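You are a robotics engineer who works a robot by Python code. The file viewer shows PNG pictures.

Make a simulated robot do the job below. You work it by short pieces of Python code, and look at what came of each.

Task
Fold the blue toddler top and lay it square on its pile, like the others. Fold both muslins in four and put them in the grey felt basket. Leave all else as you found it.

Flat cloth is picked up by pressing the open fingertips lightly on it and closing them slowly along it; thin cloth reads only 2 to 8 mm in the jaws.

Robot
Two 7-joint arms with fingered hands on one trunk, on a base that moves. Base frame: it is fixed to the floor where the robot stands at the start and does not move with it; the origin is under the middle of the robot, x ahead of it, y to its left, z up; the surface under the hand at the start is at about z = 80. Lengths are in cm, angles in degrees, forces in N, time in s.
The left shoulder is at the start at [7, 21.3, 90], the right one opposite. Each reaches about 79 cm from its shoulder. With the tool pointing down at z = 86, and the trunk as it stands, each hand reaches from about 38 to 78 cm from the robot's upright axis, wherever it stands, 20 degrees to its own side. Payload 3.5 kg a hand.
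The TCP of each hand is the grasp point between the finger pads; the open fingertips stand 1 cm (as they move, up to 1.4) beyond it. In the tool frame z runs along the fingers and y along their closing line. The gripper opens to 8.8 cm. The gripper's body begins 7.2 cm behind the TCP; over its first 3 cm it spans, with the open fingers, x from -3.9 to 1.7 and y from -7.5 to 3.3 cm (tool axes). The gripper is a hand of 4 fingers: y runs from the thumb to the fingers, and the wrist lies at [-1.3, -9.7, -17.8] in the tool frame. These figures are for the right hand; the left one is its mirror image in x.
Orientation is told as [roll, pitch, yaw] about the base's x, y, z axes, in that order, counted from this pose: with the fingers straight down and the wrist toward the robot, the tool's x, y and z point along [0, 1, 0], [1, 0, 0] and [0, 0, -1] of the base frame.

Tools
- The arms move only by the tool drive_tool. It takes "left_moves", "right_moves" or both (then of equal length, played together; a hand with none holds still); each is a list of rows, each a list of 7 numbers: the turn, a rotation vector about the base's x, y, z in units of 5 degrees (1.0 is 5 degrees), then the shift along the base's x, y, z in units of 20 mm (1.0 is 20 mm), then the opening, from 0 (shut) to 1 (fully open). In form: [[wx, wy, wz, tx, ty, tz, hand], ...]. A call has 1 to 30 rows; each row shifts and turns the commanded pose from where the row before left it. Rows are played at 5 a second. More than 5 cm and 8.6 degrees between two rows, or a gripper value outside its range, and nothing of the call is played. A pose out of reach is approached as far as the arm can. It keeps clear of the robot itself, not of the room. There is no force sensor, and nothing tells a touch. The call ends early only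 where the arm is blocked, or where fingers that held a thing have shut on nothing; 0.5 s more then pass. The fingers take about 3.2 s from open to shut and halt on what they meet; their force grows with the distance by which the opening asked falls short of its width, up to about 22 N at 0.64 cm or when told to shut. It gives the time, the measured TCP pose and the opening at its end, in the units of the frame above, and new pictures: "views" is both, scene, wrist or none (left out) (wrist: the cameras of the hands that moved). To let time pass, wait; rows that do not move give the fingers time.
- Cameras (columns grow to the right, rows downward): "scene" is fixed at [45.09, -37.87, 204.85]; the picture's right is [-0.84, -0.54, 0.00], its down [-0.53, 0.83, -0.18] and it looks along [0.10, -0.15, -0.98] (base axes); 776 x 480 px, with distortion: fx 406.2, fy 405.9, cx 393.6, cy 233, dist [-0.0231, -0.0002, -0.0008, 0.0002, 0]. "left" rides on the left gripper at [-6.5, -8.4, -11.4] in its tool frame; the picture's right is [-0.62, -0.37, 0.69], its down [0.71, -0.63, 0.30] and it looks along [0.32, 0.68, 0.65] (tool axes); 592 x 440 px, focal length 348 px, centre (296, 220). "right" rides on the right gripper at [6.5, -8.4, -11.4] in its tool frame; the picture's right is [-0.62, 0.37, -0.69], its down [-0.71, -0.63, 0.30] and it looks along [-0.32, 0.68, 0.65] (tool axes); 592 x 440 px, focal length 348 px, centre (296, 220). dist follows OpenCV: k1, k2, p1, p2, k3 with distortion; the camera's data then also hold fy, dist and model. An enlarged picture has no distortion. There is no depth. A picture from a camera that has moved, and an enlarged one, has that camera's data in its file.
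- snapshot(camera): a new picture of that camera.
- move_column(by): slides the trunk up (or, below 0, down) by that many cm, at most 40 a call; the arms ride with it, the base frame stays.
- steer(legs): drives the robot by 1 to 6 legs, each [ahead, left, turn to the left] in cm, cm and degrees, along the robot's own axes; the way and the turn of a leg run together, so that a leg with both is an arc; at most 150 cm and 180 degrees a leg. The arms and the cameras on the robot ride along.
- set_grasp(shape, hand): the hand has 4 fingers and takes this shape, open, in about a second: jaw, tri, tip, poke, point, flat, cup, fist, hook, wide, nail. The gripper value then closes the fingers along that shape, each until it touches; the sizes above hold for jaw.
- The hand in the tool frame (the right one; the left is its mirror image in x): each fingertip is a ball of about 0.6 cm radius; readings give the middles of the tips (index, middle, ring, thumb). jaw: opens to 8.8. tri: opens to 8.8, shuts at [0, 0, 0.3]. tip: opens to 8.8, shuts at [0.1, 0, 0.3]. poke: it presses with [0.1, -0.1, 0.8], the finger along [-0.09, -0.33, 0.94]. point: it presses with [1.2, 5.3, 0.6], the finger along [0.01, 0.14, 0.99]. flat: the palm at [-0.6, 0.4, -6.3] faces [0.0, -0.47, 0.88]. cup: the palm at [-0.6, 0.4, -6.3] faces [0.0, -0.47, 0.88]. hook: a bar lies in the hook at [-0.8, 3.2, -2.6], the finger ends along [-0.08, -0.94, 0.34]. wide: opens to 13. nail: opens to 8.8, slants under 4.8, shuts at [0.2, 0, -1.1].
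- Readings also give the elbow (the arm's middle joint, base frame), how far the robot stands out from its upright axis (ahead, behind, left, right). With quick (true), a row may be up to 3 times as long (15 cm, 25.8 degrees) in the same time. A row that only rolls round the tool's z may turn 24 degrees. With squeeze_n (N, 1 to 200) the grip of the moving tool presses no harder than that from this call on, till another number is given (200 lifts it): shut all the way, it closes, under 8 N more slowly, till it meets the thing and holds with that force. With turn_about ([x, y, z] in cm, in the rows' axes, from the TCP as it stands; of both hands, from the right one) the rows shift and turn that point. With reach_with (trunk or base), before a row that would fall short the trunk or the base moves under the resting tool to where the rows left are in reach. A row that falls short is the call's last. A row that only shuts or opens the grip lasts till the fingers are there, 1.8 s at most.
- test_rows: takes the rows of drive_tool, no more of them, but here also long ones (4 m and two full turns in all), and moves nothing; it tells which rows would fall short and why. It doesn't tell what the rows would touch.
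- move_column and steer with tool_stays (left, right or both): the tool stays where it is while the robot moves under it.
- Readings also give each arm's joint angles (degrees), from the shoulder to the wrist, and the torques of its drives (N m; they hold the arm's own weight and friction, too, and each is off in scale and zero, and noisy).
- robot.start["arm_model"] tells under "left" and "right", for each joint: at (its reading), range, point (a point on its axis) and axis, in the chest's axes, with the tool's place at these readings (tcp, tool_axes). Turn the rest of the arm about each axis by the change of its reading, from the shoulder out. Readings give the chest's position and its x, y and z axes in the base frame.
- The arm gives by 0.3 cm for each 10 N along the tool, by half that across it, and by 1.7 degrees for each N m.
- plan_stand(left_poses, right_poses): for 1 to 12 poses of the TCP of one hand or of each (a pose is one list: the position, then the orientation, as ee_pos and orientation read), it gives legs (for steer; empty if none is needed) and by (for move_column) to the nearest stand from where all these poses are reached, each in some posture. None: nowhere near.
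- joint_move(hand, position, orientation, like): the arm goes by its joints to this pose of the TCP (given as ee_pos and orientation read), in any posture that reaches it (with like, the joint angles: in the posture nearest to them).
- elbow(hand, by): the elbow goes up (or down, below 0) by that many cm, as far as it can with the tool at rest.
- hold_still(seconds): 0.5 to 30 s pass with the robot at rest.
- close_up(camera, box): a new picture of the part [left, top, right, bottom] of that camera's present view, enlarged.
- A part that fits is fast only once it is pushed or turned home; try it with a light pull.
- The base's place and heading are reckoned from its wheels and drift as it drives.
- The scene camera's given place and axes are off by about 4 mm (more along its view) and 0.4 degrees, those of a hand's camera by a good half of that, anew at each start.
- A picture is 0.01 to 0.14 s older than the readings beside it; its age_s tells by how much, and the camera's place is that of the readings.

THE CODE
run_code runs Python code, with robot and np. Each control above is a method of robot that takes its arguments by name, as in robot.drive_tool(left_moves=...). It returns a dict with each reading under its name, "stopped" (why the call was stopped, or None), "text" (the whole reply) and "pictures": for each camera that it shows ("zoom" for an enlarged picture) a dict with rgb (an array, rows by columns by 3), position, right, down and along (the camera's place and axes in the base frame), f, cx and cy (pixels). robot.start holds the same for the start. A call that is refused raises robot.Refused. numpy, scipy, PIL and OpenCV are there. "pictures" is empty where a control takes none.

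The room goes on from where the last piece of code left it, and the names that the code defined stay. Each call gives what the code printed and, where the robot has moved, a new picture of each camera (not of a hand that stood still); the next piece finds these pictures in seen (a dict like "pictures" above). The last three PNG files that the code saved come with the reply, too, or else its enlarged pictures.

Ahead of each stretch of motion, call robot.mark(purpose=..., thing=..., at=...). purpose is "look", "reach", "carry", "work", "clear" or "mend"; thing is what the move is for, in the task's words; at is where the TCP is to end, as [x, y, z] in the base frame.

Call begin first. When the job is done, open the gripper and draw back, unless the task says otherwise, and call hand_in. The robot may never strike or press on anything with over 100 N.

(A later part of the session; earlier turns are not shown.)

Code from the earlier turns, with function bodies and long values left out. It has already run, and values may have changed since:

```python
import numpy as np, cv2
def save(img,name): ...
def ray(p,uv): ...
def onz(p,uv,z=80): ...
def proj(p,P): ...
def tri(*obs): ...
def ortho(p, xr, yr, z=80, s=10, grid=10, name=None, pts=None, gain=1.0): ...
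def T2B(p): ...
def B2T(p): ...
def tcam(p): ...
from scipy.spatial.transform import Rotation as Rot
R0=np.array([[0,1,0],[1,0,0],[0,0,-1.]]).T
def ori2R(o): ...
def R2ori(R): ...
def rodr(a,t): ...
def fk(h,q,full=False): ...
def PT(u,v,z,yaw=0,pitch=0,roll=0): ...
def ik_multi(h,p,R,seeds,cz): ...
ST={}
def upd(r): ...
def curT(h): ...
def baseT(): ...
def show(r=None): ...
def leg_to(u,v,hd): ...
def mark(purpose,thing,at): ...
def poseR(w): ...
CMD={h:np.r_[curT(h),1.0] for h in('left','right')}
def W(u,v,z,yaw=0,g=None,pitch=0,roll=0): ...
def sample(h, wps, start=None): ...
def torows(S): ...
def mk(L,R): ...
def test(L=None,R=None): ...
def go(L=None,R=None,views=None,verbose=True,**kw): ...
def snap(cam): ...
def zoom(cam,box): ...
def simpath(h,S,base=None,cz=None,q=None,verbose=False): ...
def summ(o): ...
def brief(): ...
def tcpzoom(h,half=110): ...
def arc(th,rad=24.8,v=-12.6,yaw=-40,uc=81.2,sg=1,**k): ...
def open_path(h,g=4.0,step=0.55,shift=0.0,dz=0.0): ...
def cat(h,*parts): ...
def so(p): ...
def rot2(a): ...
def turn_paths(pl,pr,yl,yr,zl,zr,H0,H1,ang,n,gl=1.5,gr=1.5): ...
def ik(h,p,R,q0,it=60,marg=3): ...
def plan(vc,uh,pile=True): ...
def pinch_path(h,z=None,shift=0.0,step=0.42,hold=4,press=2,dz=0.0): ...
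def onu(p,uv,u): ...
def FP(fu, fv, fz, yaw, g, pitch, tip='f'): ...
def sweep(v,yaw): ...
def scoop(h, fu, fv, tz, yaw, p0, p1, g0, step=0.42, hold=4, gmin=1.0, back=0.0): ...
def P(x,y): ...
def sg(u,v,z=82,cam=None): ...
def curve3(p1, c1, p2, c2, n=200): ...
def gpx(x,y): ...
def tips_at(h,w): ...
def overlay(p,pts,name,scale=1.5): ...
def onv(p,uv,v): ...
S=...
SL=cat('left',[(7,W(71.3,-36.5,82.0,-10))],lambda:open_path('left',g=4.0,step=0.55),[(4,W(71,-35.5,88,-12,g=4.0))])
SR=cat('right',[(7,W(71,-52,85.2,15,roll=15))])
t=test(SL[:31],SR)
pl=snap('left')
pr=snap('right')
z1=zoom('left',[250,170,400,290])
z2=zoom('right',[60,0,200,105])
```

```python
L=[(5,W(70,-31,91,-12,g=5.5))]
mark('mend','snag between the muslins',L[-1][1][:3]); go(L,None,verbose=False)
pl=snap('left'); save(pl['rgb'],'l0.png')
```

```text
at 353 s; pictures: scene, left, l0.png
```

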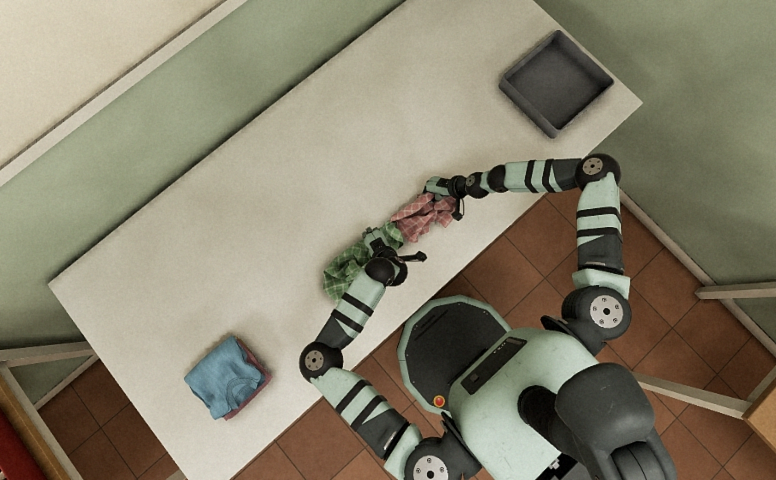

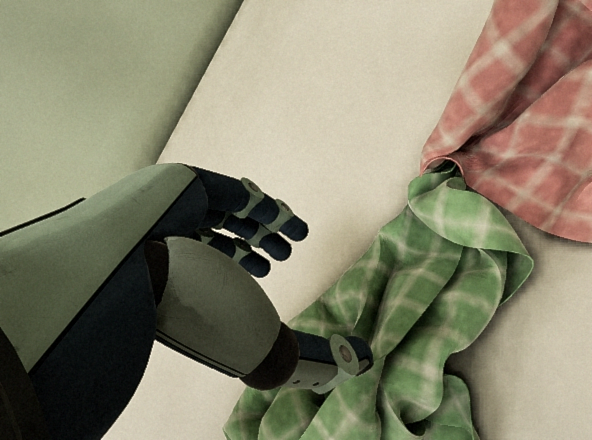

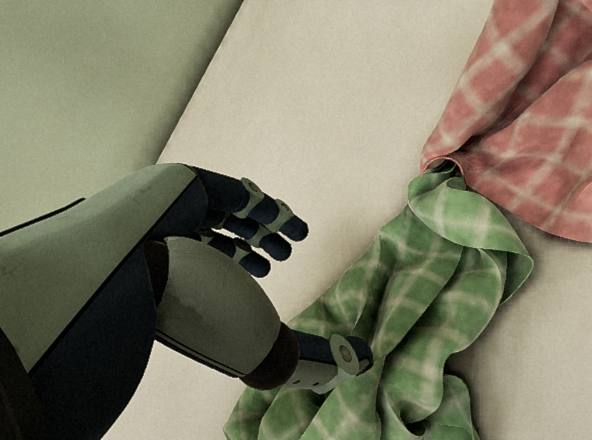

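```python
pr=snap('right')
z1=zoom('left',[375,115,525,225]); save(z1['rgb'],'z1.png')
z2=zoom('right',[20,0,220,150]); save(z2['rgb'],'z2.png')
z3=zoom('scene',[370,185,450,250]); save(z3['rgb'],'z3.png')
```

```text
at 353 s; pictures: z1.png, z2.png, z3.png
```

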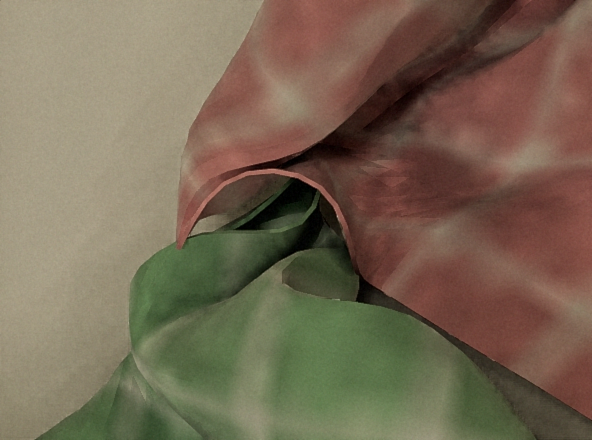

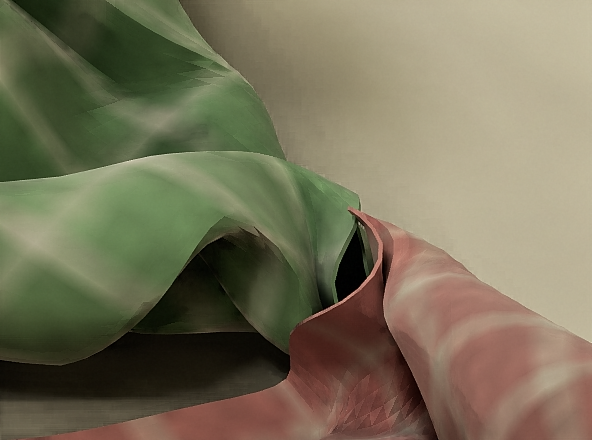

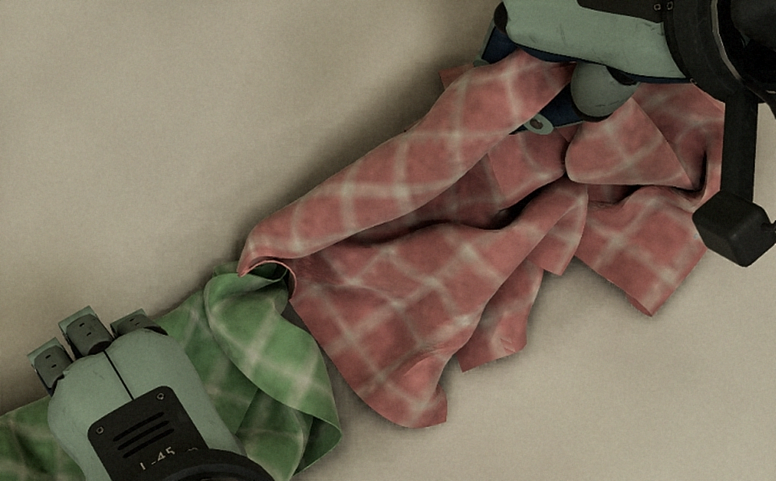

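```python
print(tri((z1,(180,247)),(z2,(350,211))),tri((z1,(180,247)),(so(z3),(240,275))))
t=test([(8,W(75.5,-42.5,79.5,-12,pitch=-8))],None); print('short' in t['text'])
R=[(6,W(74,-57,84.3,10,roll=5))]
t=test(None,R); print('short' in t['text'])
if 'short' not in t['text']:
    mark('mend','snag between the muslins',R[-1][1][:3]); go(None,R,verbose=False)
    r=upd(robot.set_grasp(shape='poke',hand='left')); show(r)
ps=snap('scene'); pl=snap('left'); pr=snap('right')
```

```text
(array([ 73.93, -38.31,  83.62]), [0.18, 0.18]) (array([ 74.52, -38.34,  82.48]), [0.08, 0.08])
left_moves 8 max step cm 3.2 deg 1.5
every row is in reach
left fingertips at the last pose, as now bent (base frame): [[63.8, -63.3, 79.7], [64.3, -62.0, 79.7], [65.0, -60.6, 80.0], [58.1, -59.8, 78.8]]
False
right_moves 6 max step cm 1.4 deg 2.7
every row is in reach
right fingertips at the last pose, as now bent (base frame): [[57.4, -74.3, 83.9], [55.6, -75.5, 84.3], [55.7, -76.9, 84.2], [56.8, -73.7, 84.8]]
False
t 356.7 base [ 19.6 -29.9   0.3] chest z 124.77
  left [ 69.75 -31.12  90.97 -11.7   -0.2   -0.1 ] gap 0.0 q [74.7, 15.1, 90.2, 95.5, 67.4, 48.6, -33.0] tau [14.35, 0.28, 5.46, 0.16, -0.16, 0.61, 0.07] elb [ 55.  -4. 117.]
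     tips [[-0.21, 0.44, 0.37], [0.8, -0.22, -3.47], [2.12, -0.52, -4.33], [-0.78, 0.03, -3.24]]
  right [ 73.87 -56.83  84.4   10.1    0.1    5.1 ] gap 0.0 q [87.8, 52.3, 52.3, 91.8, 15.0, 15.5, -65.1] tau [15.95, 0.48, 4.67, -0.19, -0.85, 0.19, 0.0] elb [ 47. -73. 122.]
     tips [[0.4, 1.46, 0.48], [-0.91, -0.16, -0.04], [-2.28, -0.1, -0.01], [0.95, 0.77, -0.3]]
at 357 s; pictures: scene, right, left
```

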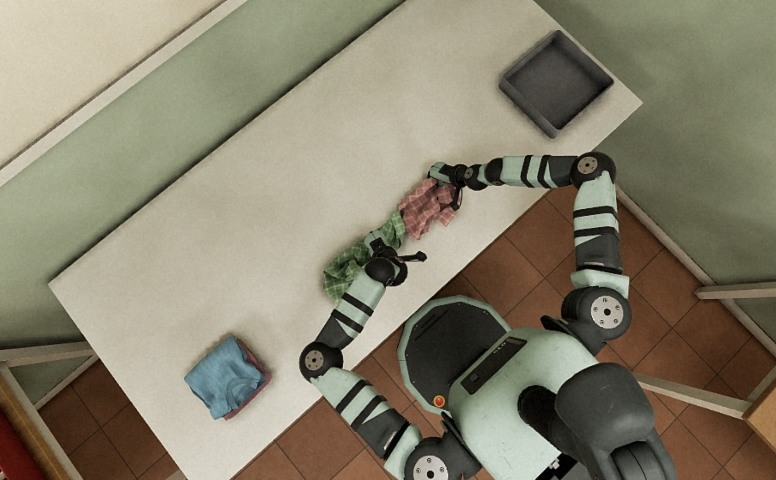

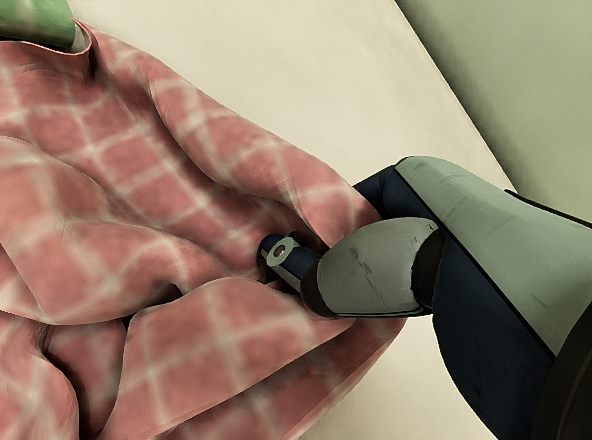

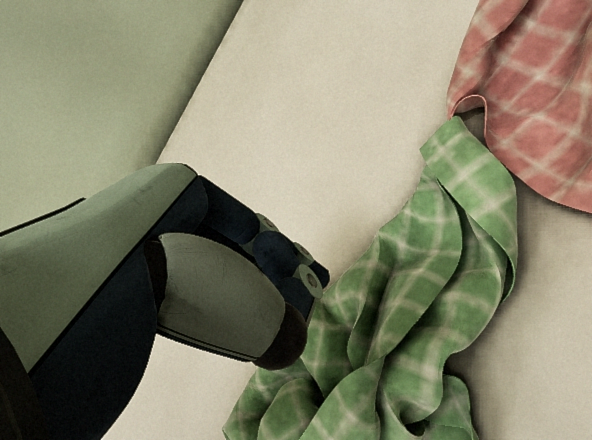

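```python
J,e=tri((pl,(450,120)),(pr,(74,20))); print(J,e)
def POKE(P,yaw,pitch):
    R=Rot.from_euler('xyz',[0,pitch,yaw],degrees=True).as_matrix()@R0
    c=np.array(P)-R@np.array([-0.21,0.44,0.37]); return W(c[0],c[1],c[2],yaw,None,pitch)
print(CMD['left'])
CMD['left'][6]=0.0
L=[(5,POKE([J[0]+0.1,J[1]+1,87],-14,-15)),(3,POKE([J[0]+0.2,J[1]+0.1,J[2]+1.2],-14,-17))]
t=test(L,None); print('short' in t['text'])
if 'short' not in t['text']:
    mark('mend','snag between the muslins',L[-1][1][:3]); go(L,None)
pl=snap('left'); pr=snap('right')
z1=tcpzoom('left',70); save(z1['rgb'],'z1.png')
z2=zoom('right',[10,0,170,120]); save(z2['rgb'],'z2.png')
```

```text
[ 75.12 -42.44  82.9 ] [0.19, 0.19]
[ 70.    -31.     91.    -12.      0.      0.      0.625]
left_moves 8 max step cm 3.3 deg 4.2
every row is in reach
left fingertips at the last pose, as now bent (base frame): [[60.9, -61.0, 84.0], [59.9, -59.3, 87.6], [60.0, -57.9, 88.2], [59.4, -60.9, 87.5]]
False
t 358.7 base [ 19.6 -29.9   0.3] chest z 124.82
  left [ 74.66 -42.12  84.27 -14.   -17.     0.  ] gap 0.0 q [71.6, -4.8, 66.1, 69.0, 22.5, 53.0, -51.8] tau [14.54, -0.76, 4.82, -0.5, -0.63, 0.67, 0.17] elb [ 54. -14. 115.]
     tips [[-0.31, -0.23, 0.25], [0.84, -0.26, -4.03], [2.17, -0.56, -4.58], [-0.38, -0.29, -3.41]]
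  right [ 73.89 -56.83  84.39  10.1    0.1    5.1 ] gap 0.0 q [87.8, 52.3, 52.3, 91.8, 15.0, 15.5, -65.1] tau [15.91, 0.38, 4.69, -0.19, -0.85, 0.18, 0.0] elb [ 47. -73. 122.]
     tips [[0.4, 1.46, 0.48], [-0.91, -0.16, -0.04], [-2.28, -0.1, -0.01], [0.95, 0.77, -0.3]]
  err left [-0.2  -0.11 -0.06 -0.    0.    0.  ]
at 359 s; pictures: scene, left, z1.png, z2.png
```

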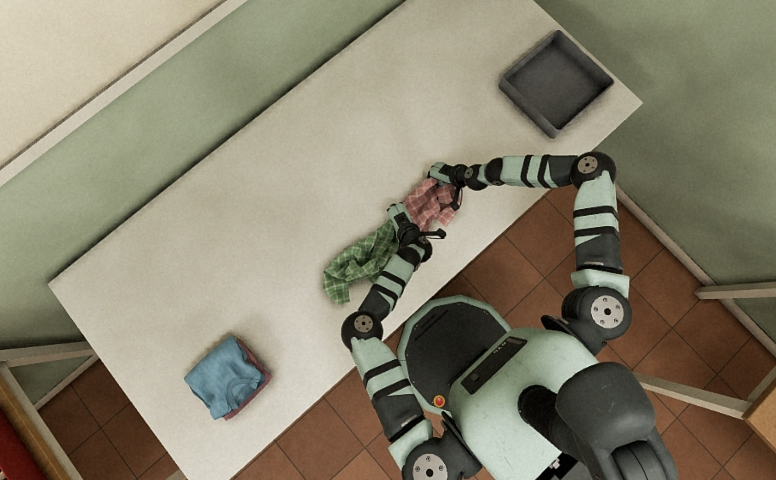

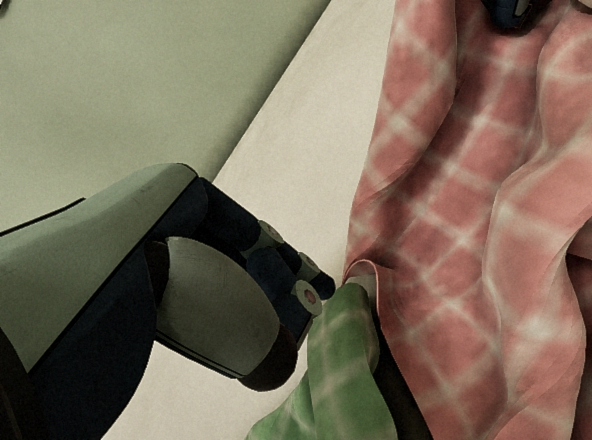

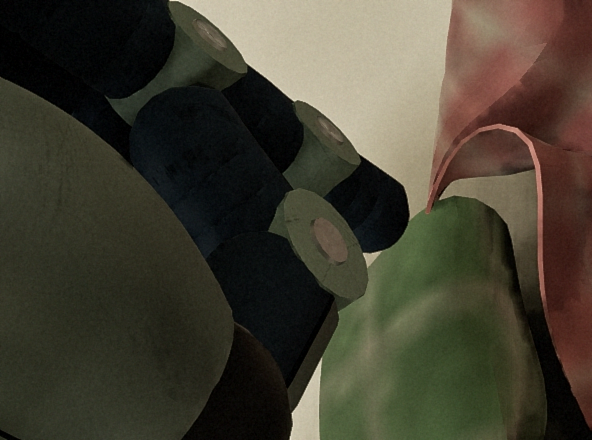

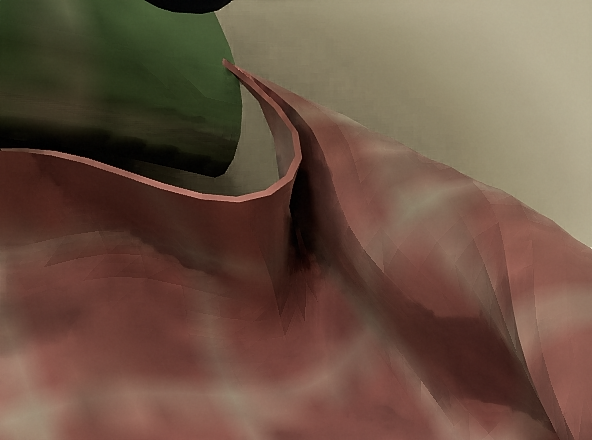

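```python
J,e=tri((z1,(430,208)),(z2,(226,64))); print(J,e)
def ball():
    c=curT('left');R=Rot.from_euler('xyz',[c[5],c[4],c[3]],degrees=True).as_matrix()@R0
    return c[:3]+R@np.array(ST['left_fingertips'][0])
b=ball(); print(b, proj(z1,b), proj(z2,b))
d=J-b; print(d)
a=CMD['left']
L=[(2,W(a[0]+d[0],a[1]+d[1],a[2]-0.3,-14,pitch=-17)),(5,W(a[0]+d[0],a[1]+d[1],80.6,-14,pitch=-17))]
mark('mend','snag between the muslins',L[-1][1][:3]); go(L,None)
pl=snap('left'); pr=snap('right')
z1=tcpzoom('left',70); save(z1['rgb'],'z1.png')
z2=zoom('right',[10,0,200,140]); save(z2['rgb'],'z2.png'); print(ball())
```

```text
[ 75.01 -42.55  82.96] [0.25, 0.25]
[ 74.43819555 -42.38027903  83.96367832] [370.67278695 206.60862109] [177.16432192   7.84462673]
[ 0.57180445 -0.16972097 -1.00367832]
t 360.6 base [ 19.6 -29.9   0.3] chest z 124.83
  left [ 75.21 -42.34  80.8  -13.9  -17.3   -0.2 ] gap 0.0 q [68.0, -8.8, 60.5, 59.2, 16.3, 48.3, -52.8] tau [10.71, -1.86, 2.88, -1.15, 0.17, -0.04, 0.04] elb [ 53. -16. 113.]
     tips [[-0.28, -0.29, 0.22], [0.84, -0.26, -4.03], [2.17, -0.56, -4.58], [-0.38, -0.29, -3.41]]
  right [ 73.84 -56.82  84.43  10.1    0.     5.  ] gap 0.0 q [87.7, 52.2, 52.3, 91.7, 15.0, 15.5, -65.0] tau [15.37, 0.19, 4.64, -0.51, -0.88, 0.09, 0.01] elb [ 47. -73. 122.]
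     tips [[0.4, 1.46, 0.48], [-0.91, -0.16, -0.04], [-2.28, -0.1, -0.01], [0.95, 0.77, -0.3]]
  err left [-0.22 -0.16  0.2   0.1  -0.3  -0.2 ]
[ 74.93218739 -42.55703784  80.50464836]
at 361 s; pictures: scene, left, z1.png, z2.png
```

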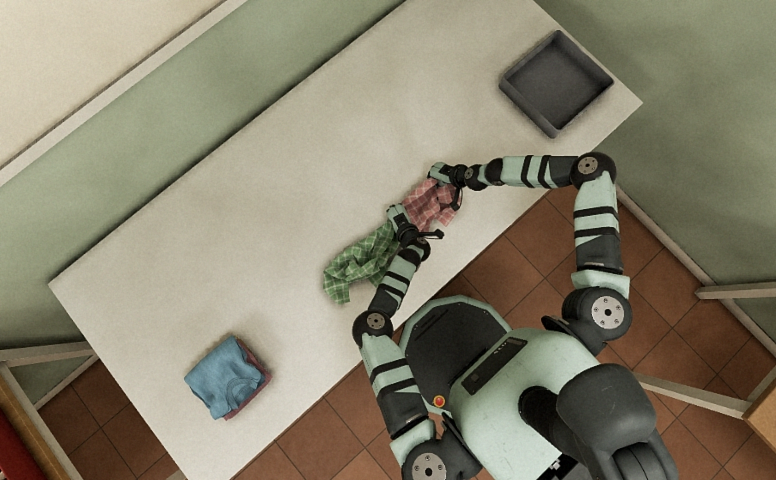

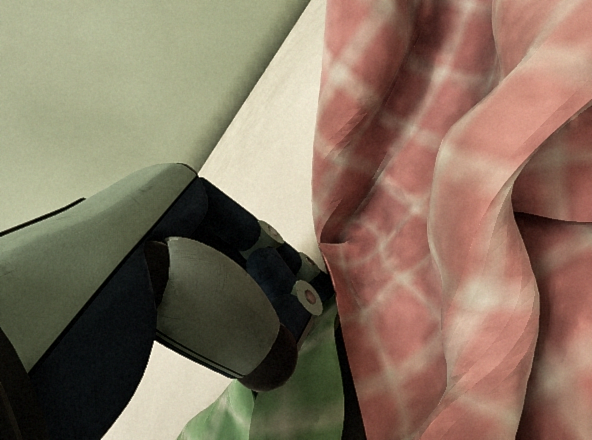

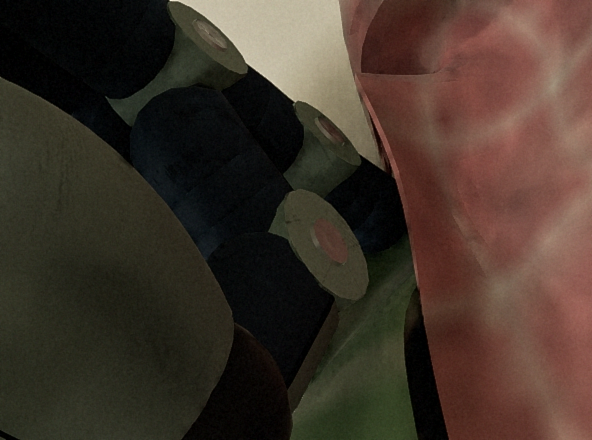

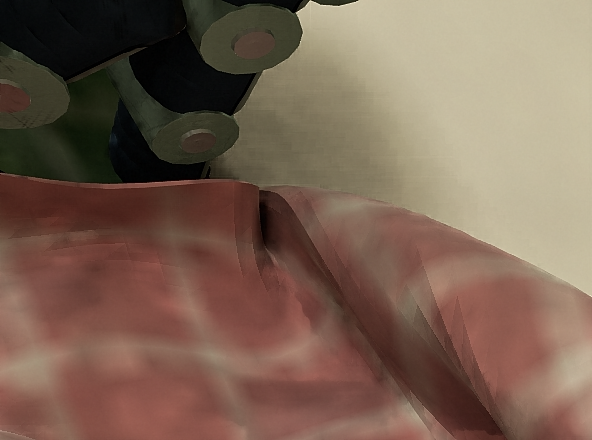

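```python
a=CMD['left']
L=[(4,W(a[0],a[1],79.8,-14,pitch=-17)),(8,W(a[0],a[1],79.8,-14,pitch=-17))]
R=[(3,W(74,-57.5,84.3,10,roll=5)),(9,W(74,-63,84.3,10,roll=5))]
mark('mend','red muslin, caught on the green one',R[-1][1][:3]); go(L,R)
pl=snap('left'); pr=snap('right')
z1=tcpzoom('left',80); save(z1['rgb'],'z1.png')
```

```text
t 363.5 base [ 19.6 -29.9   0.3] chest z 124.79
  left [ 75.18 -43.27  80.73 -13.9  -17.8   -1.4 ] gap 0.0 q [67.5, -10.0, 59.9, 57.5, 14.7, 47.4, -52.8] tau [5.29, 7.6, -2.6, -3.92, 4.21, 1.21, -0.62] elb [ 53. -16. 112.]
     tips [[-0.1, 0.3, 0.33], [0.84, -0.26, -4.03], [2.17, -0.56, -4.58], [-0.38, -0.29, -3.41]]
  right [ 73.88 -61.91  84.26  11.2    0.1    5.5 ] gap 0.0 q [87.4, 56.8, 51.6, 86.5, 12.8, 6.8, -70.7] tau [17.46, 7.09, 2.64, -8.08, 0.57, 3.15, -0.35] elb [ 45. -75. 122.]
     tips [[0.56, 1.48, 0.47], [-0.91, -0.16, -0.04], [-2.28, -0.1, -0.01], [1.1, 0.86, -0.36]]
  err left [-0.24 -1.09  0.93  0.1  -0.8  -1.4 ]
  err right [-0.12  1.09 -0.04  1.2   0.1   0.5 ]
at 364 s; pictures: scene, right, left, z1.png
```

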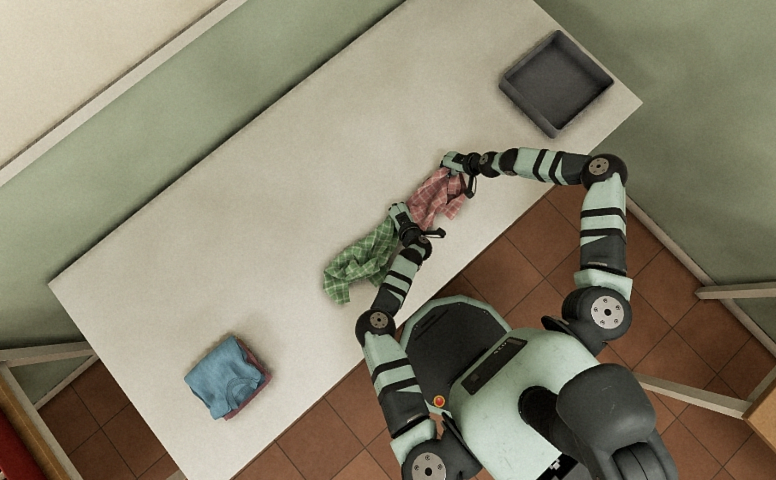

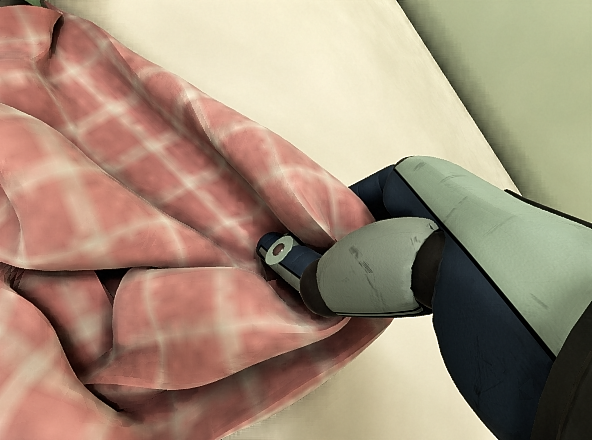

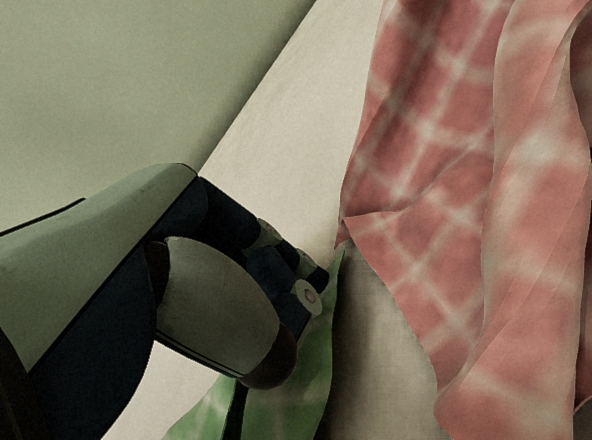

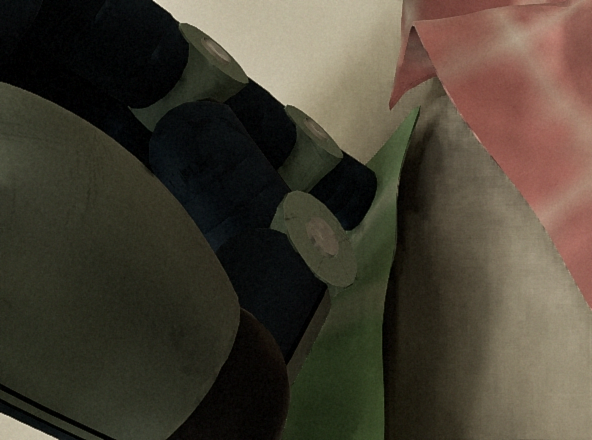

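```python
z1=zoom('left',[300,205,380,285]); save(np.clip(z1['rgb']*1.6,0,255).astype(np.uint8),'z1.png')
z2=zoom('right',[0,0,120,90]); save(z2['rgb'],'z2.png')
z3=zoom('scene',[385,185,435,225]); save(z3['rgb'],'z3.png')
r=upd(robot.hold_still(seconds=0.5)); show(r)
```

```text
t 364.1 base [ 19.6 -29.9   0.3] chest z 124.8
  left [ 75.17 -43.27  80.74 -13.8  -17.8   -1.4 ] gap 0.0 q [67.4, -10.0, 60.0, 57.5, 14.8, 47.4, -52.8] tau [5.09, 7.6, -2.67, -3.93, 4.35, 1.22, -0.63] elb [ 53. -16. 112.]
     tips [[-0.22, 0.21, 0.29], [0.84, -0.26, -4.03], [2.17, -0.56, -4.58], [-0.38, -0.29, -3.41]]
  right [ 73.85 -61.97  84.28  11.2    0.1    5.5 ] gap 0.0 q [87.5, 56.9, 51.6, 86.6, 12.9, 6.8, -70.7] tau [17.82, 7.11, 2.86, -8.2, 0.54, 3.09, -0.31] elb [ 45. -75. 122.]
     tips [[0.56, 1.48, 0.47], [-0.91, -0.16, -0.04], [-2.28, -0.1, -0.01], [1.1, 0.86, -0.36]]
at 364 s; pictures: scene, z1.png, z2.png, z3.png
```

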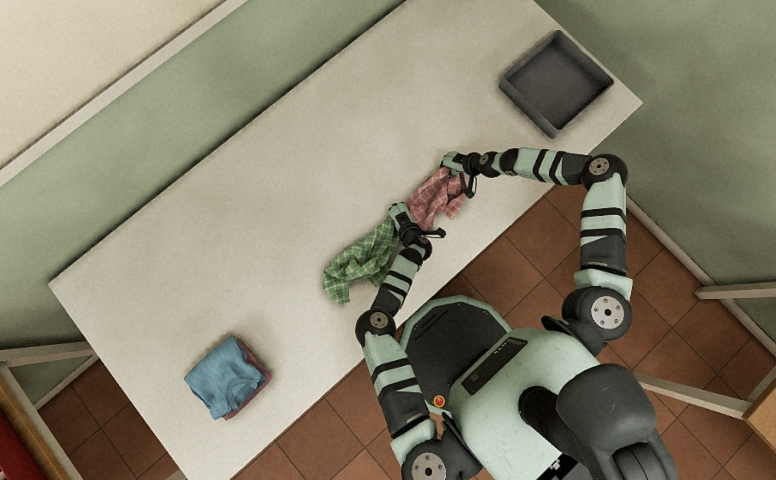

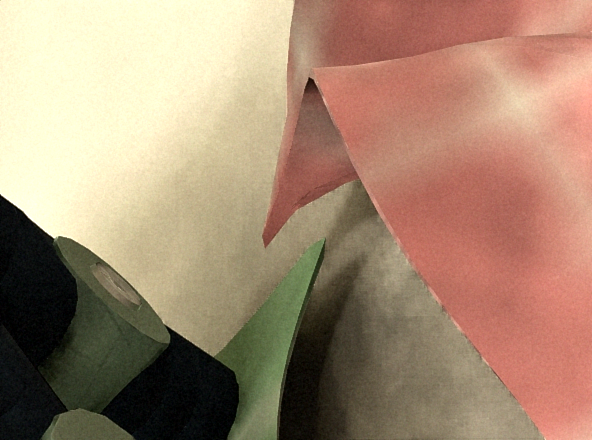

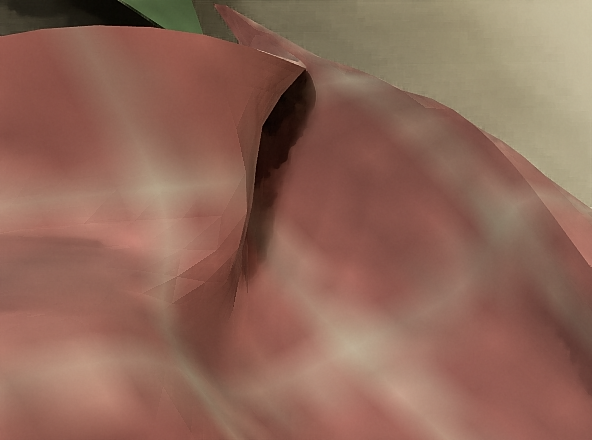

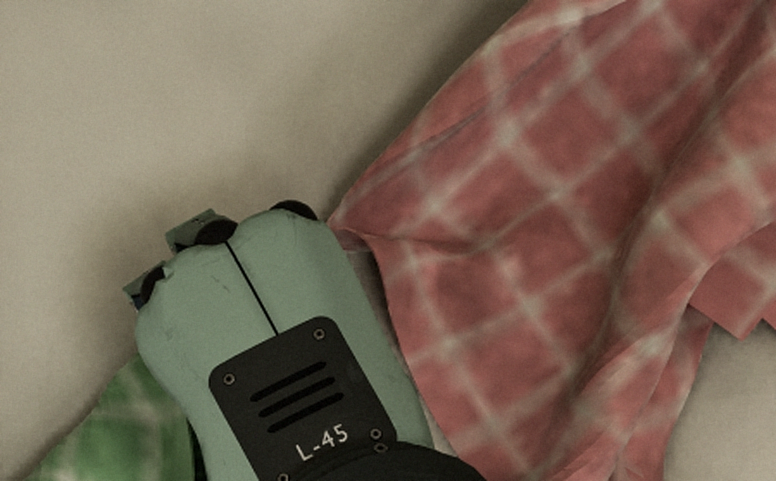

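```python
a=CMD['left']
L=[(4,W(a[0],a[1],79.3,-14,pitch=-17)),(3,W(a[0],a[1],79.3,-14,pitch=-17))]
R=[(3,W(74,-63.3,84.3,10,roll=5)),(4,W(74,-65.5,84.3,10,roll=5))]
mark('mend','red muslin, caught on the green one',R[-1][1][:3]); go(L,R)
pl=snap('left'); pr=snap('right')
z1=zoom('left',[280,170,420,300]); save(np.clip(z1['rgb']*1.4,0,255).astype(np.uint8),'z1.png')
```

```text
t 366.0 base [ 19.6 -29.9   0.3] chest z 124.8
  left [ 75.02 -43.56  80.69 -13.9  -18.    -1.7 ] gap 0.0 q [67.1, -10.5, 59.6, 56.6, 14.2, 46.9, -52.8] tau [3.47, 10.6, -4.6, -5.05, 5.26, 1.19, -0.73] elb [ 53. -16. 112.]
     tips [[-0.14, 0.21, 0.26], [0.84, -0.26, -4.03], [2.17, -0.56, -4.58], [-0.38, -0.29, -3.41]]
  right [ 73.73 -64.37  84.38  11.2    0.1    5.4 ] gap 0.0 q [87.7, 58.2, 50.6, 83.7, 11.9, 3.0, -72.3] tau [17.88, 7.31, 2.74, -9.01, 0.47, 3.04, -0.3] elb [ 44. -75. 122.]
     tips [[0.39, 0.74, 0.38], [-0.91, -0.16, -0.04], [-2.28, -0.1, -0.01], [1.67, 0.92, -0.4]]
  err left [-0.41 -1.38  1.39  0.1  -1.   -1.7 ]
  err right [-0.27  1.13  0.08  1.2   0.1   0.4 ]
at 366 s; pictures: scene, right, z1.png
```

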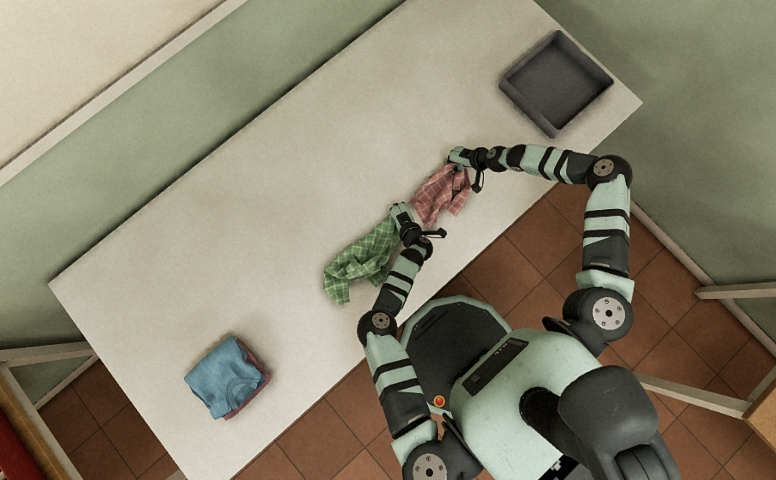

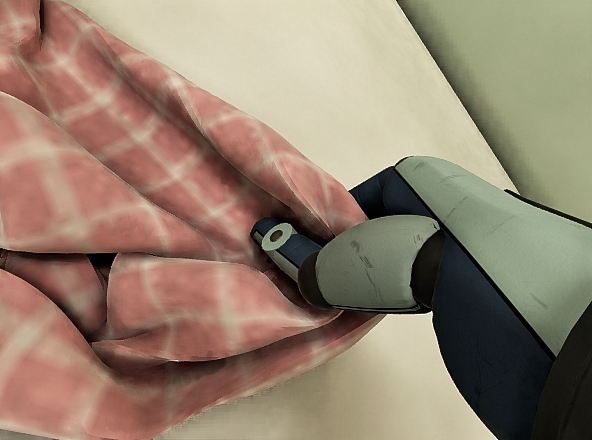

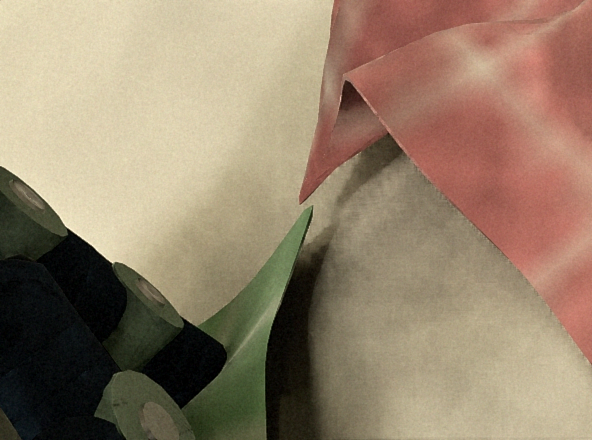

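```python
a=CMD['left']
L=[(3,W(a[0],a[1],79.5,-14,pitch=-17)),(4,W(a[0],a[1],80.45,-14,pitch=-17))]
R=[(7,W(74,-59,84.3,10,roll=5))]
mark('mend','red muslin, caught on the green one',R[-1][1][:3]); go(L,R)
pl=snap('left'); pr=snap('right')
z1=zoom('left',[280,170,420,300]); save(np.clip(z1['rgb']*1.4,0,255).astype(np.uint8),'z1.png')
z2=zoom('right',[0,0,160,120]); save(z2['rgb'],'z2.png')
```

```text
t 368.0 base [ 19.6 -29.8   0.4] chest z 124.78
  left [ 75.19 -42.39  80.74 -13.9  -17.3   -0.3 ] gap 0.0 q [68.1, -8.9, 60.1, 59.2, 16.2, 48.2, -52.4] tau [10.48, -0.38, 2.44, -1.44, 0.5, 0.26, 0.0] elb [ 53. -16. 113.]
     tips [[-0.14, 0.21, 0.26], [0.84, -0.26, -4.03], [2.17, -0.56, -4.58], [-0.38, -0.29, -3.41]]
  right [ 73.93 -58.82  84.42  10.1    0.     5.  ] gap 0.0 q [88.5, 53.9, 51.0, 90.2, 14.0, 12.8, -66.5] tau [16.25, 0.63, 4.6, -0.07, -0.78, 0.12, 0.0] elb [ 46. -74. 123.]
     tips [[0.24, 0.42, 0.31], [-0.91, -0.16, -0.04], [-2.43, 0.02, 0.01], [1.77, 1.04, -0.5]]
  err left [-0.24 -0.21  0.29  0.1  -0.3  -0.3 ]
  err right [-0.07  0.18  0.12  0.1   0.    0.  ]
at 368 s; pictures: scene, right, left, z1.png, z2.png
```

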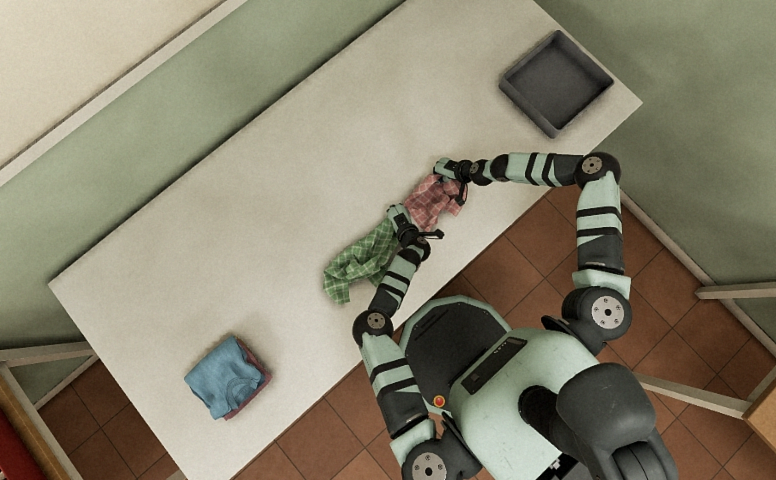

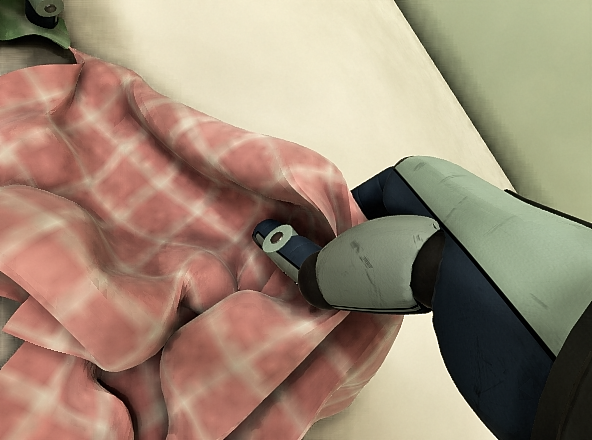

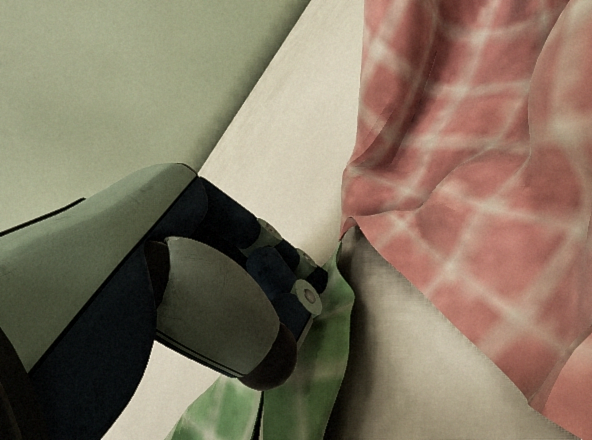

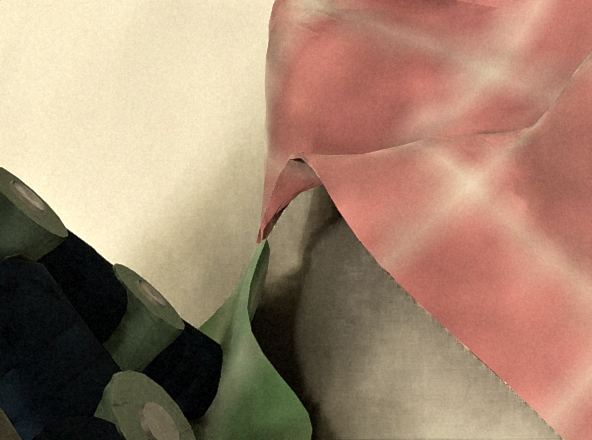

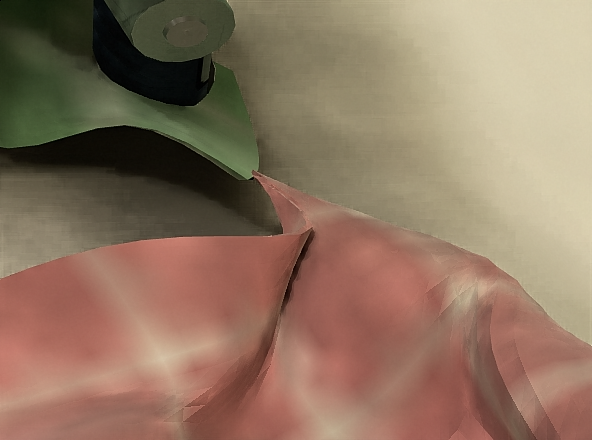

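```python
R=[(6,W(72.5,-54.5,86.5,10,roll=-8))]
t=test(None,R); print('short' in t['text'])
mark('mend','red muslin, caught on the green one',R[-1][1][:3]); go(None,R)
pl=snap('left'); pr=snap('right')
z1=zoom('left',[280,170,420,300]); save(np.clip(z1['rgb']*1.4,0,255).astype(np.uint8),'z1.png')
```

```text
right_moves 6 max step cm 1.3 deg 3.1
every row is in reach
right fingertips at the last pose, as now bent (base frame): [[55.6, -71.6, 86.2], [54.9, -72.7, 86.7], [54.9, -74.2, 86.9], [56.3, -70.1, 86.8]]
False
t 369.7 base [ 19.5 -29.9   0.3] chest z 124.75
  left [ 75.17 -42.35  80.74 -13.9  -17.3   -0.2 ] gap 0.0 q [68.2, -8.9, 60.2, 59.2, 16.4, 48.3, -52.4] tau [10.98, -0.76, 2.38, -1.02, 0.31, 0.11, 0.04] elb [ 53. -16. 113.]
     tips [[-0.14, 0.21, 0.26], [0.84, -0.26, -4.03], [2.17, -0.56, -4.58], [-0.38, -0.29, -3.41]]
  right [ 72.41 -54.29  86.61  10.2    0.1   -7.9 ] gap 0.0 q [92.4, 47.0, 53.0, 102.4, 28.9, 34.4, -59.1] tau [15.69, -0.1, 4.78, -0.15, -0.63, 0.23, -0.03] elb [ 49. -71. 124.]
     tips [[0.31, 0.36, 0.25], [-0.91, -0.16, -0.04], [-2.43, 0.02, 0.01], [1.72, 1.04, -0.37]]
  err right [-0.09  0.21  0.11  0.2   0.1   0.1 ]
at 370 s; pictures: scene, right, z1.png
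```

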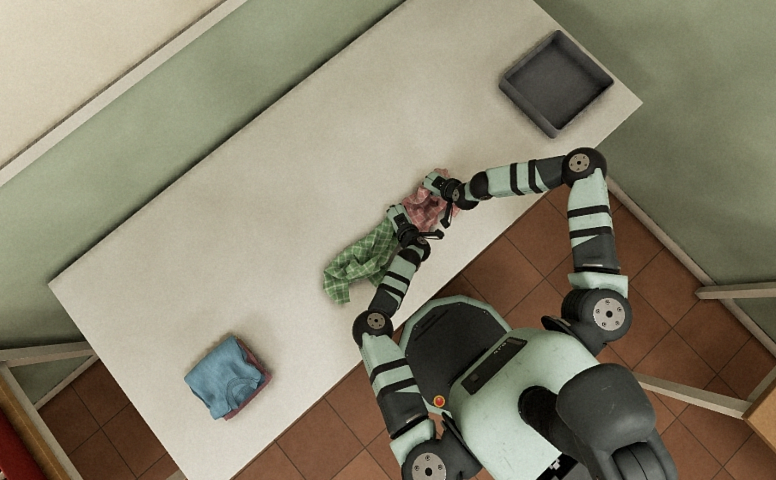

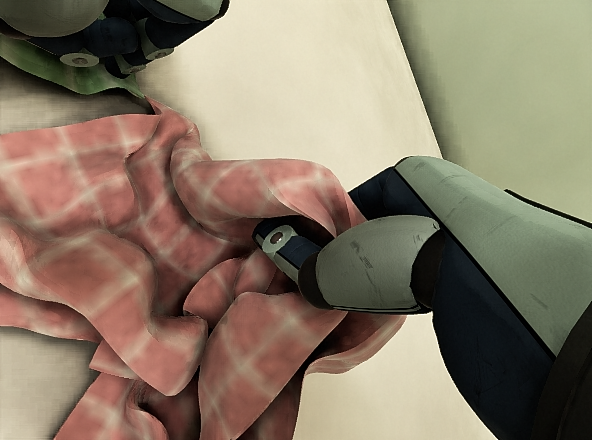

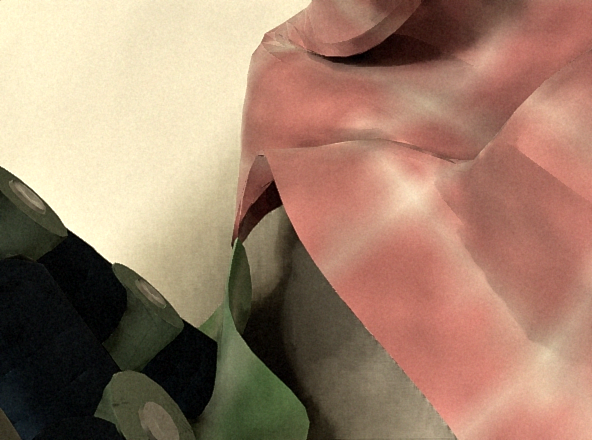

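```python
import time
S=cat('right',[(4,W(73.5,-58.5,84,10,roll=0))],lambda:open_path('right',g=7,step=0.6),[(3,W(73,-60,90,12,g=7)),(5,W(70,-70,101,25,g=5))])
t=test(None,S[:31]); print('short' in t['text'],len(S))
if 'short' not in t['text']:
    t0=time.time()
    mark('clear','red muslin',[70,-70,101]); go(None,S)
    print('wall',time.time()-t0)
ps=snap('scene'); pl=snap('left'); pr=snap('right')
z1=zoom('scene',[385,160,485,250]); save(z1['rgb'],'z1.png')
```

```text
right_moves 24 max step cm 4.0 deg 3.6
every row is in reach
right fingertips at the last pose, as now bent (base frame): [[48.9, -85.7, 100.9], [48.5, -87.0, 101.1], [49.0, -88.4, 101.1], [49.3, -84.2, 101.5]]
False 25
t 378.6 base [ 19.6 -29.9   0.3] chest z 124.74
  left [ 75.19 -42.35  80.74 -13.9  -17.3   -0.2 ] gap 0.0 q [68.2, -8.8, 60.2, 59.3, 16.3, 48.2, -52.4] tau [10.68, -0.65, 2.47, -1.19, 0.41, 0.16, 0.04] elb [ 53. -16. 113.]
     tips [[-0.14, 0.21, 0.26], [0.84, -0.26, -4.03], [2.17, -0.56, -4.58], [-0.38, -0.29, -3.41]]
  right [ 69.9  -69.8  101.09  25.3    0.    -0.3 ] gap 4.62 q [121.1, 77.6, 52.1, 97.5, 44.7, -8.2, -92.6] tau [12.17, -4.63, 5.78, -0.86, -0.8, -0.08, 0.03] elb [ 35. -79. 128.]
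     tips [[0.56, 2.87, 0.29], [-0.83, 2.93, 0.34], [-2.24, 3.07, -0.04], [-0.04, -2.76, 0.22]]
  err right [-0.1   0.2   0.09  0.3   0.   -0.3 ]
wall 20.433106660842896
at 379 s; pictures: scene, right, z1.png
```

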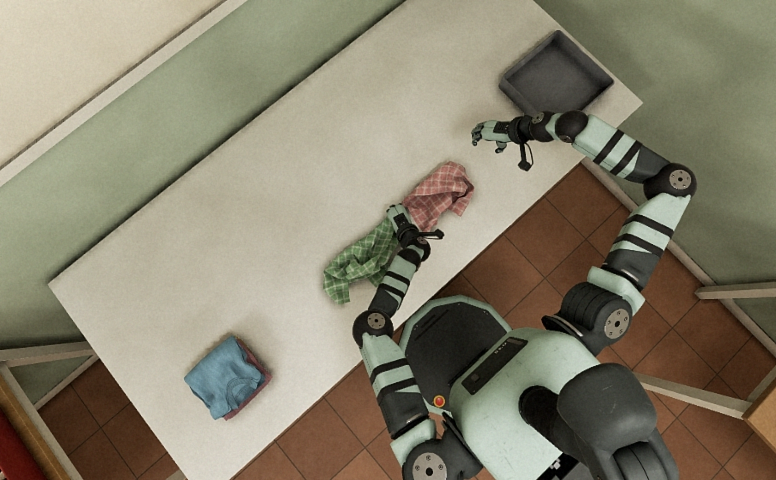

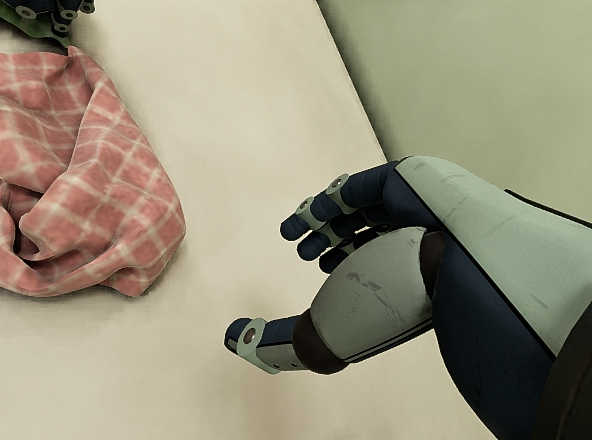

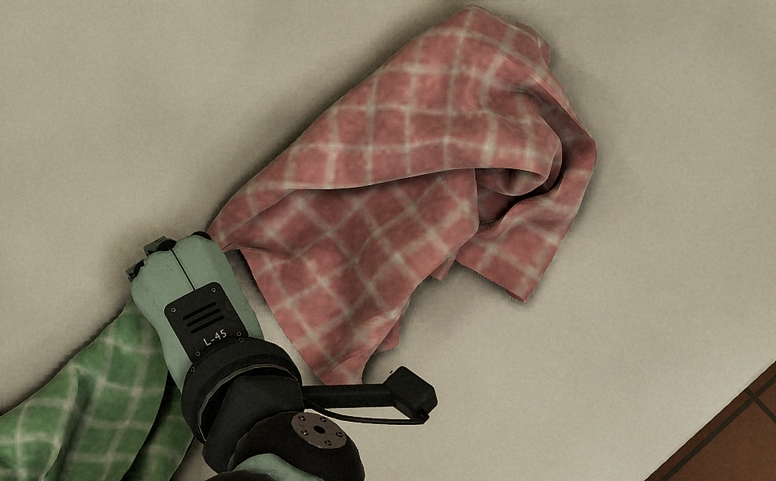

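```python
z1=zoom('scene',[385,155,485,245])
ortho(so(z1),(56,84),(-72,-38),z=81,s=22,grid=5,name='o1.png',gain=1.3)
save(pl['rgb'],'l.png')
z2=zoom('right',[0,20,220,320]); save(z2['rgb'],'z2.png')
```

```text
at 379 s; pictures: o1.png, l.png, z2.png
```

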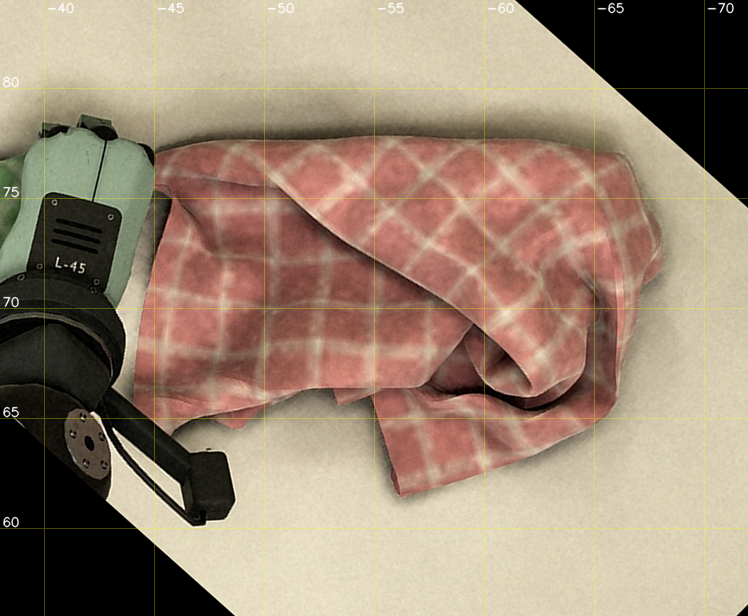

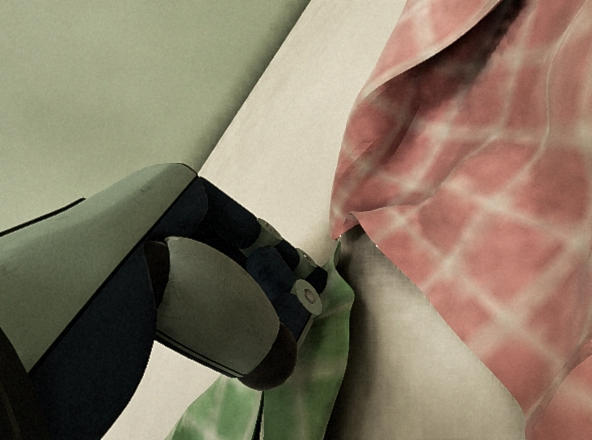

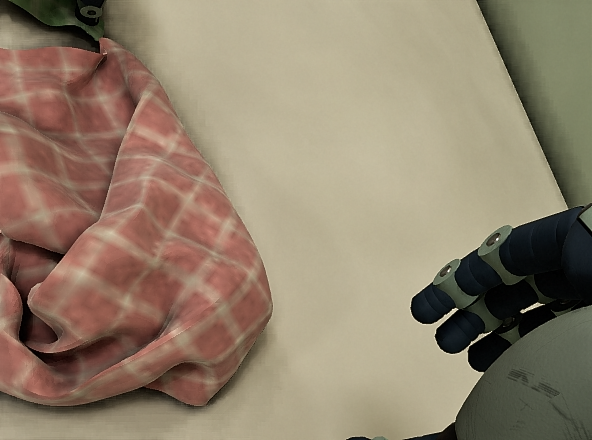

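```python
for yw in (100,85):
    t=test(None,[(10,W(63,-61,88,yw,g=4.4)),(4,W(64,-59.5,80.8,yw,g=4.4))]); print(yw,'short' in t['text'])
R=[(10,W(63,-61.5,88,85,g=4.4))]
mark('reach','red muslin',[64,-59.5,80.8]); go(None,R)
pr=snap('right')
ortho(pr,(56,74),(-70,-46),z=80.6,s=28,grid=2,name='o1.png',gain=1.1)
```

```text
right_moves 14 max step cm 2.5 deg 11.1
every row is in reach
right fingertips at the last pose, as now bent (base frame): [[45.4, -71.4, 80.6], [46.8, -71.5, 80.6], [48.2, -71.5, 80.9], [45.3, -77.1, 80.7]]
100 False
right_moves 14 max step cm 2.5 deg 8.9
every row is in reach
right fingertips at the last pose, as now bent (base frame): [[46.1, -71.4, 80.6], [47.4, -71.9, 80.6], [48.8, -72.2, 80.9], [44.6, -77.0, 80.7]]
85 False
Traceback (most recent call last):
  File "code145", line 4, in <module>
    mark('reach','red muslin',[64,-59.5,80.8]); go(None,R)
                                                ~~^^^^^^^^
  File "code10", line 46, in go
    assert np.linalg.norm(a[:,3:6],axis=1).max()*2<=5 and np.linalg.norm(a[:,:3],axis=1).max()*5<=8.6,(h,np.linalg.norm(a[:,3:6],axis=1).max()*2,np.linalg.norm(a[:,:3],axis=1).max()*5)
           ^^^^^^^^^^^^^^^^^^^^^^^^^^^^^^^^^^^^^^^^^^^^^^^^^^^^^^^^^^^^^^^^^^^^^^^^^^^^^^^^^^^^^^^^^^
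AssertionError: ('right', np.float64(2.521435305535325), np.float64(8.879999999999997))
at 379 s; pictures: scene
```

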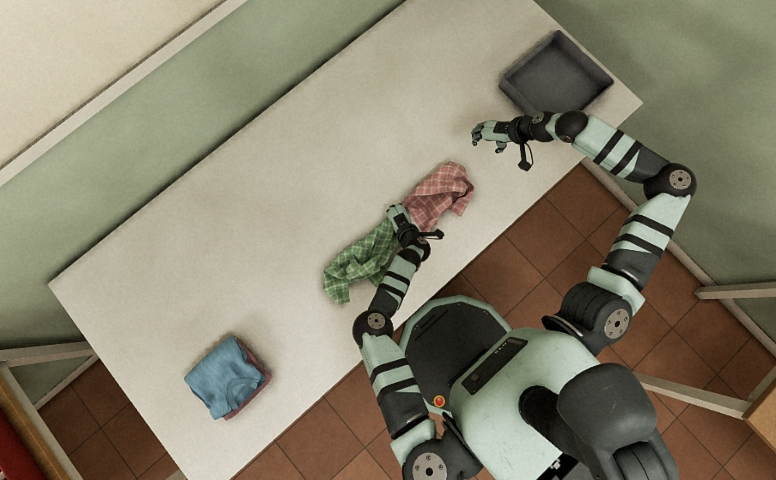

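```python
R=[(11,W(63,-61.5,88,85,g=4.4))]
mark('reach','red muslin',[64,-59.5,80.8]); go(None,R)
pr=snap('right')
ortho(pr,(56,74),(-70,-46),z=80.6,s=28,grid=2,name='o1.png',gain=1.1)
```

```text
t 381.3 base [ 19.5 -29.9   0.3] chest z 124.72
  left [ 75.18 -42.34  80.74 -13.9  -17.3   -0.2 ] gap 0.0 q [68.2, -8.8, 60.3, 59.4, 16.4, 48.3, -52.4] tau [10.73, -0.82, 2.43, -1.22, 0.31, 0.13, 0.01] elb [ 53. -16. 113.]
     tips [[-0.14, 0.21, 0.26], [0.84, -0.26, -4.03], [2.17, -0.56, -4.58], [-0.38, -0.29, -3.41]]
  right [ 62.85 -61.32  88.09  85.3   -0.1   -0.1 ] gap 4.53 q [101.8, 61.8, 41.9, 90.1, 28.7, -35.4, -138.8] tau [14.47, -0.89, 4.56, -0.57, -0.39, -0.28, 0.05] elb [ 43. -76. 126.]
     tips [[0.47, 2.77, 0.46], [-0.92, 2.81, 0.32], [-2.22, 2.9, -0.03], [-0.02, -2.91, 0.27]]
  err right [-0.15  0.18  0.09  0.3  -0.1  -0.1 ]
at 381 s; pictures: scene, right, o1.png
```

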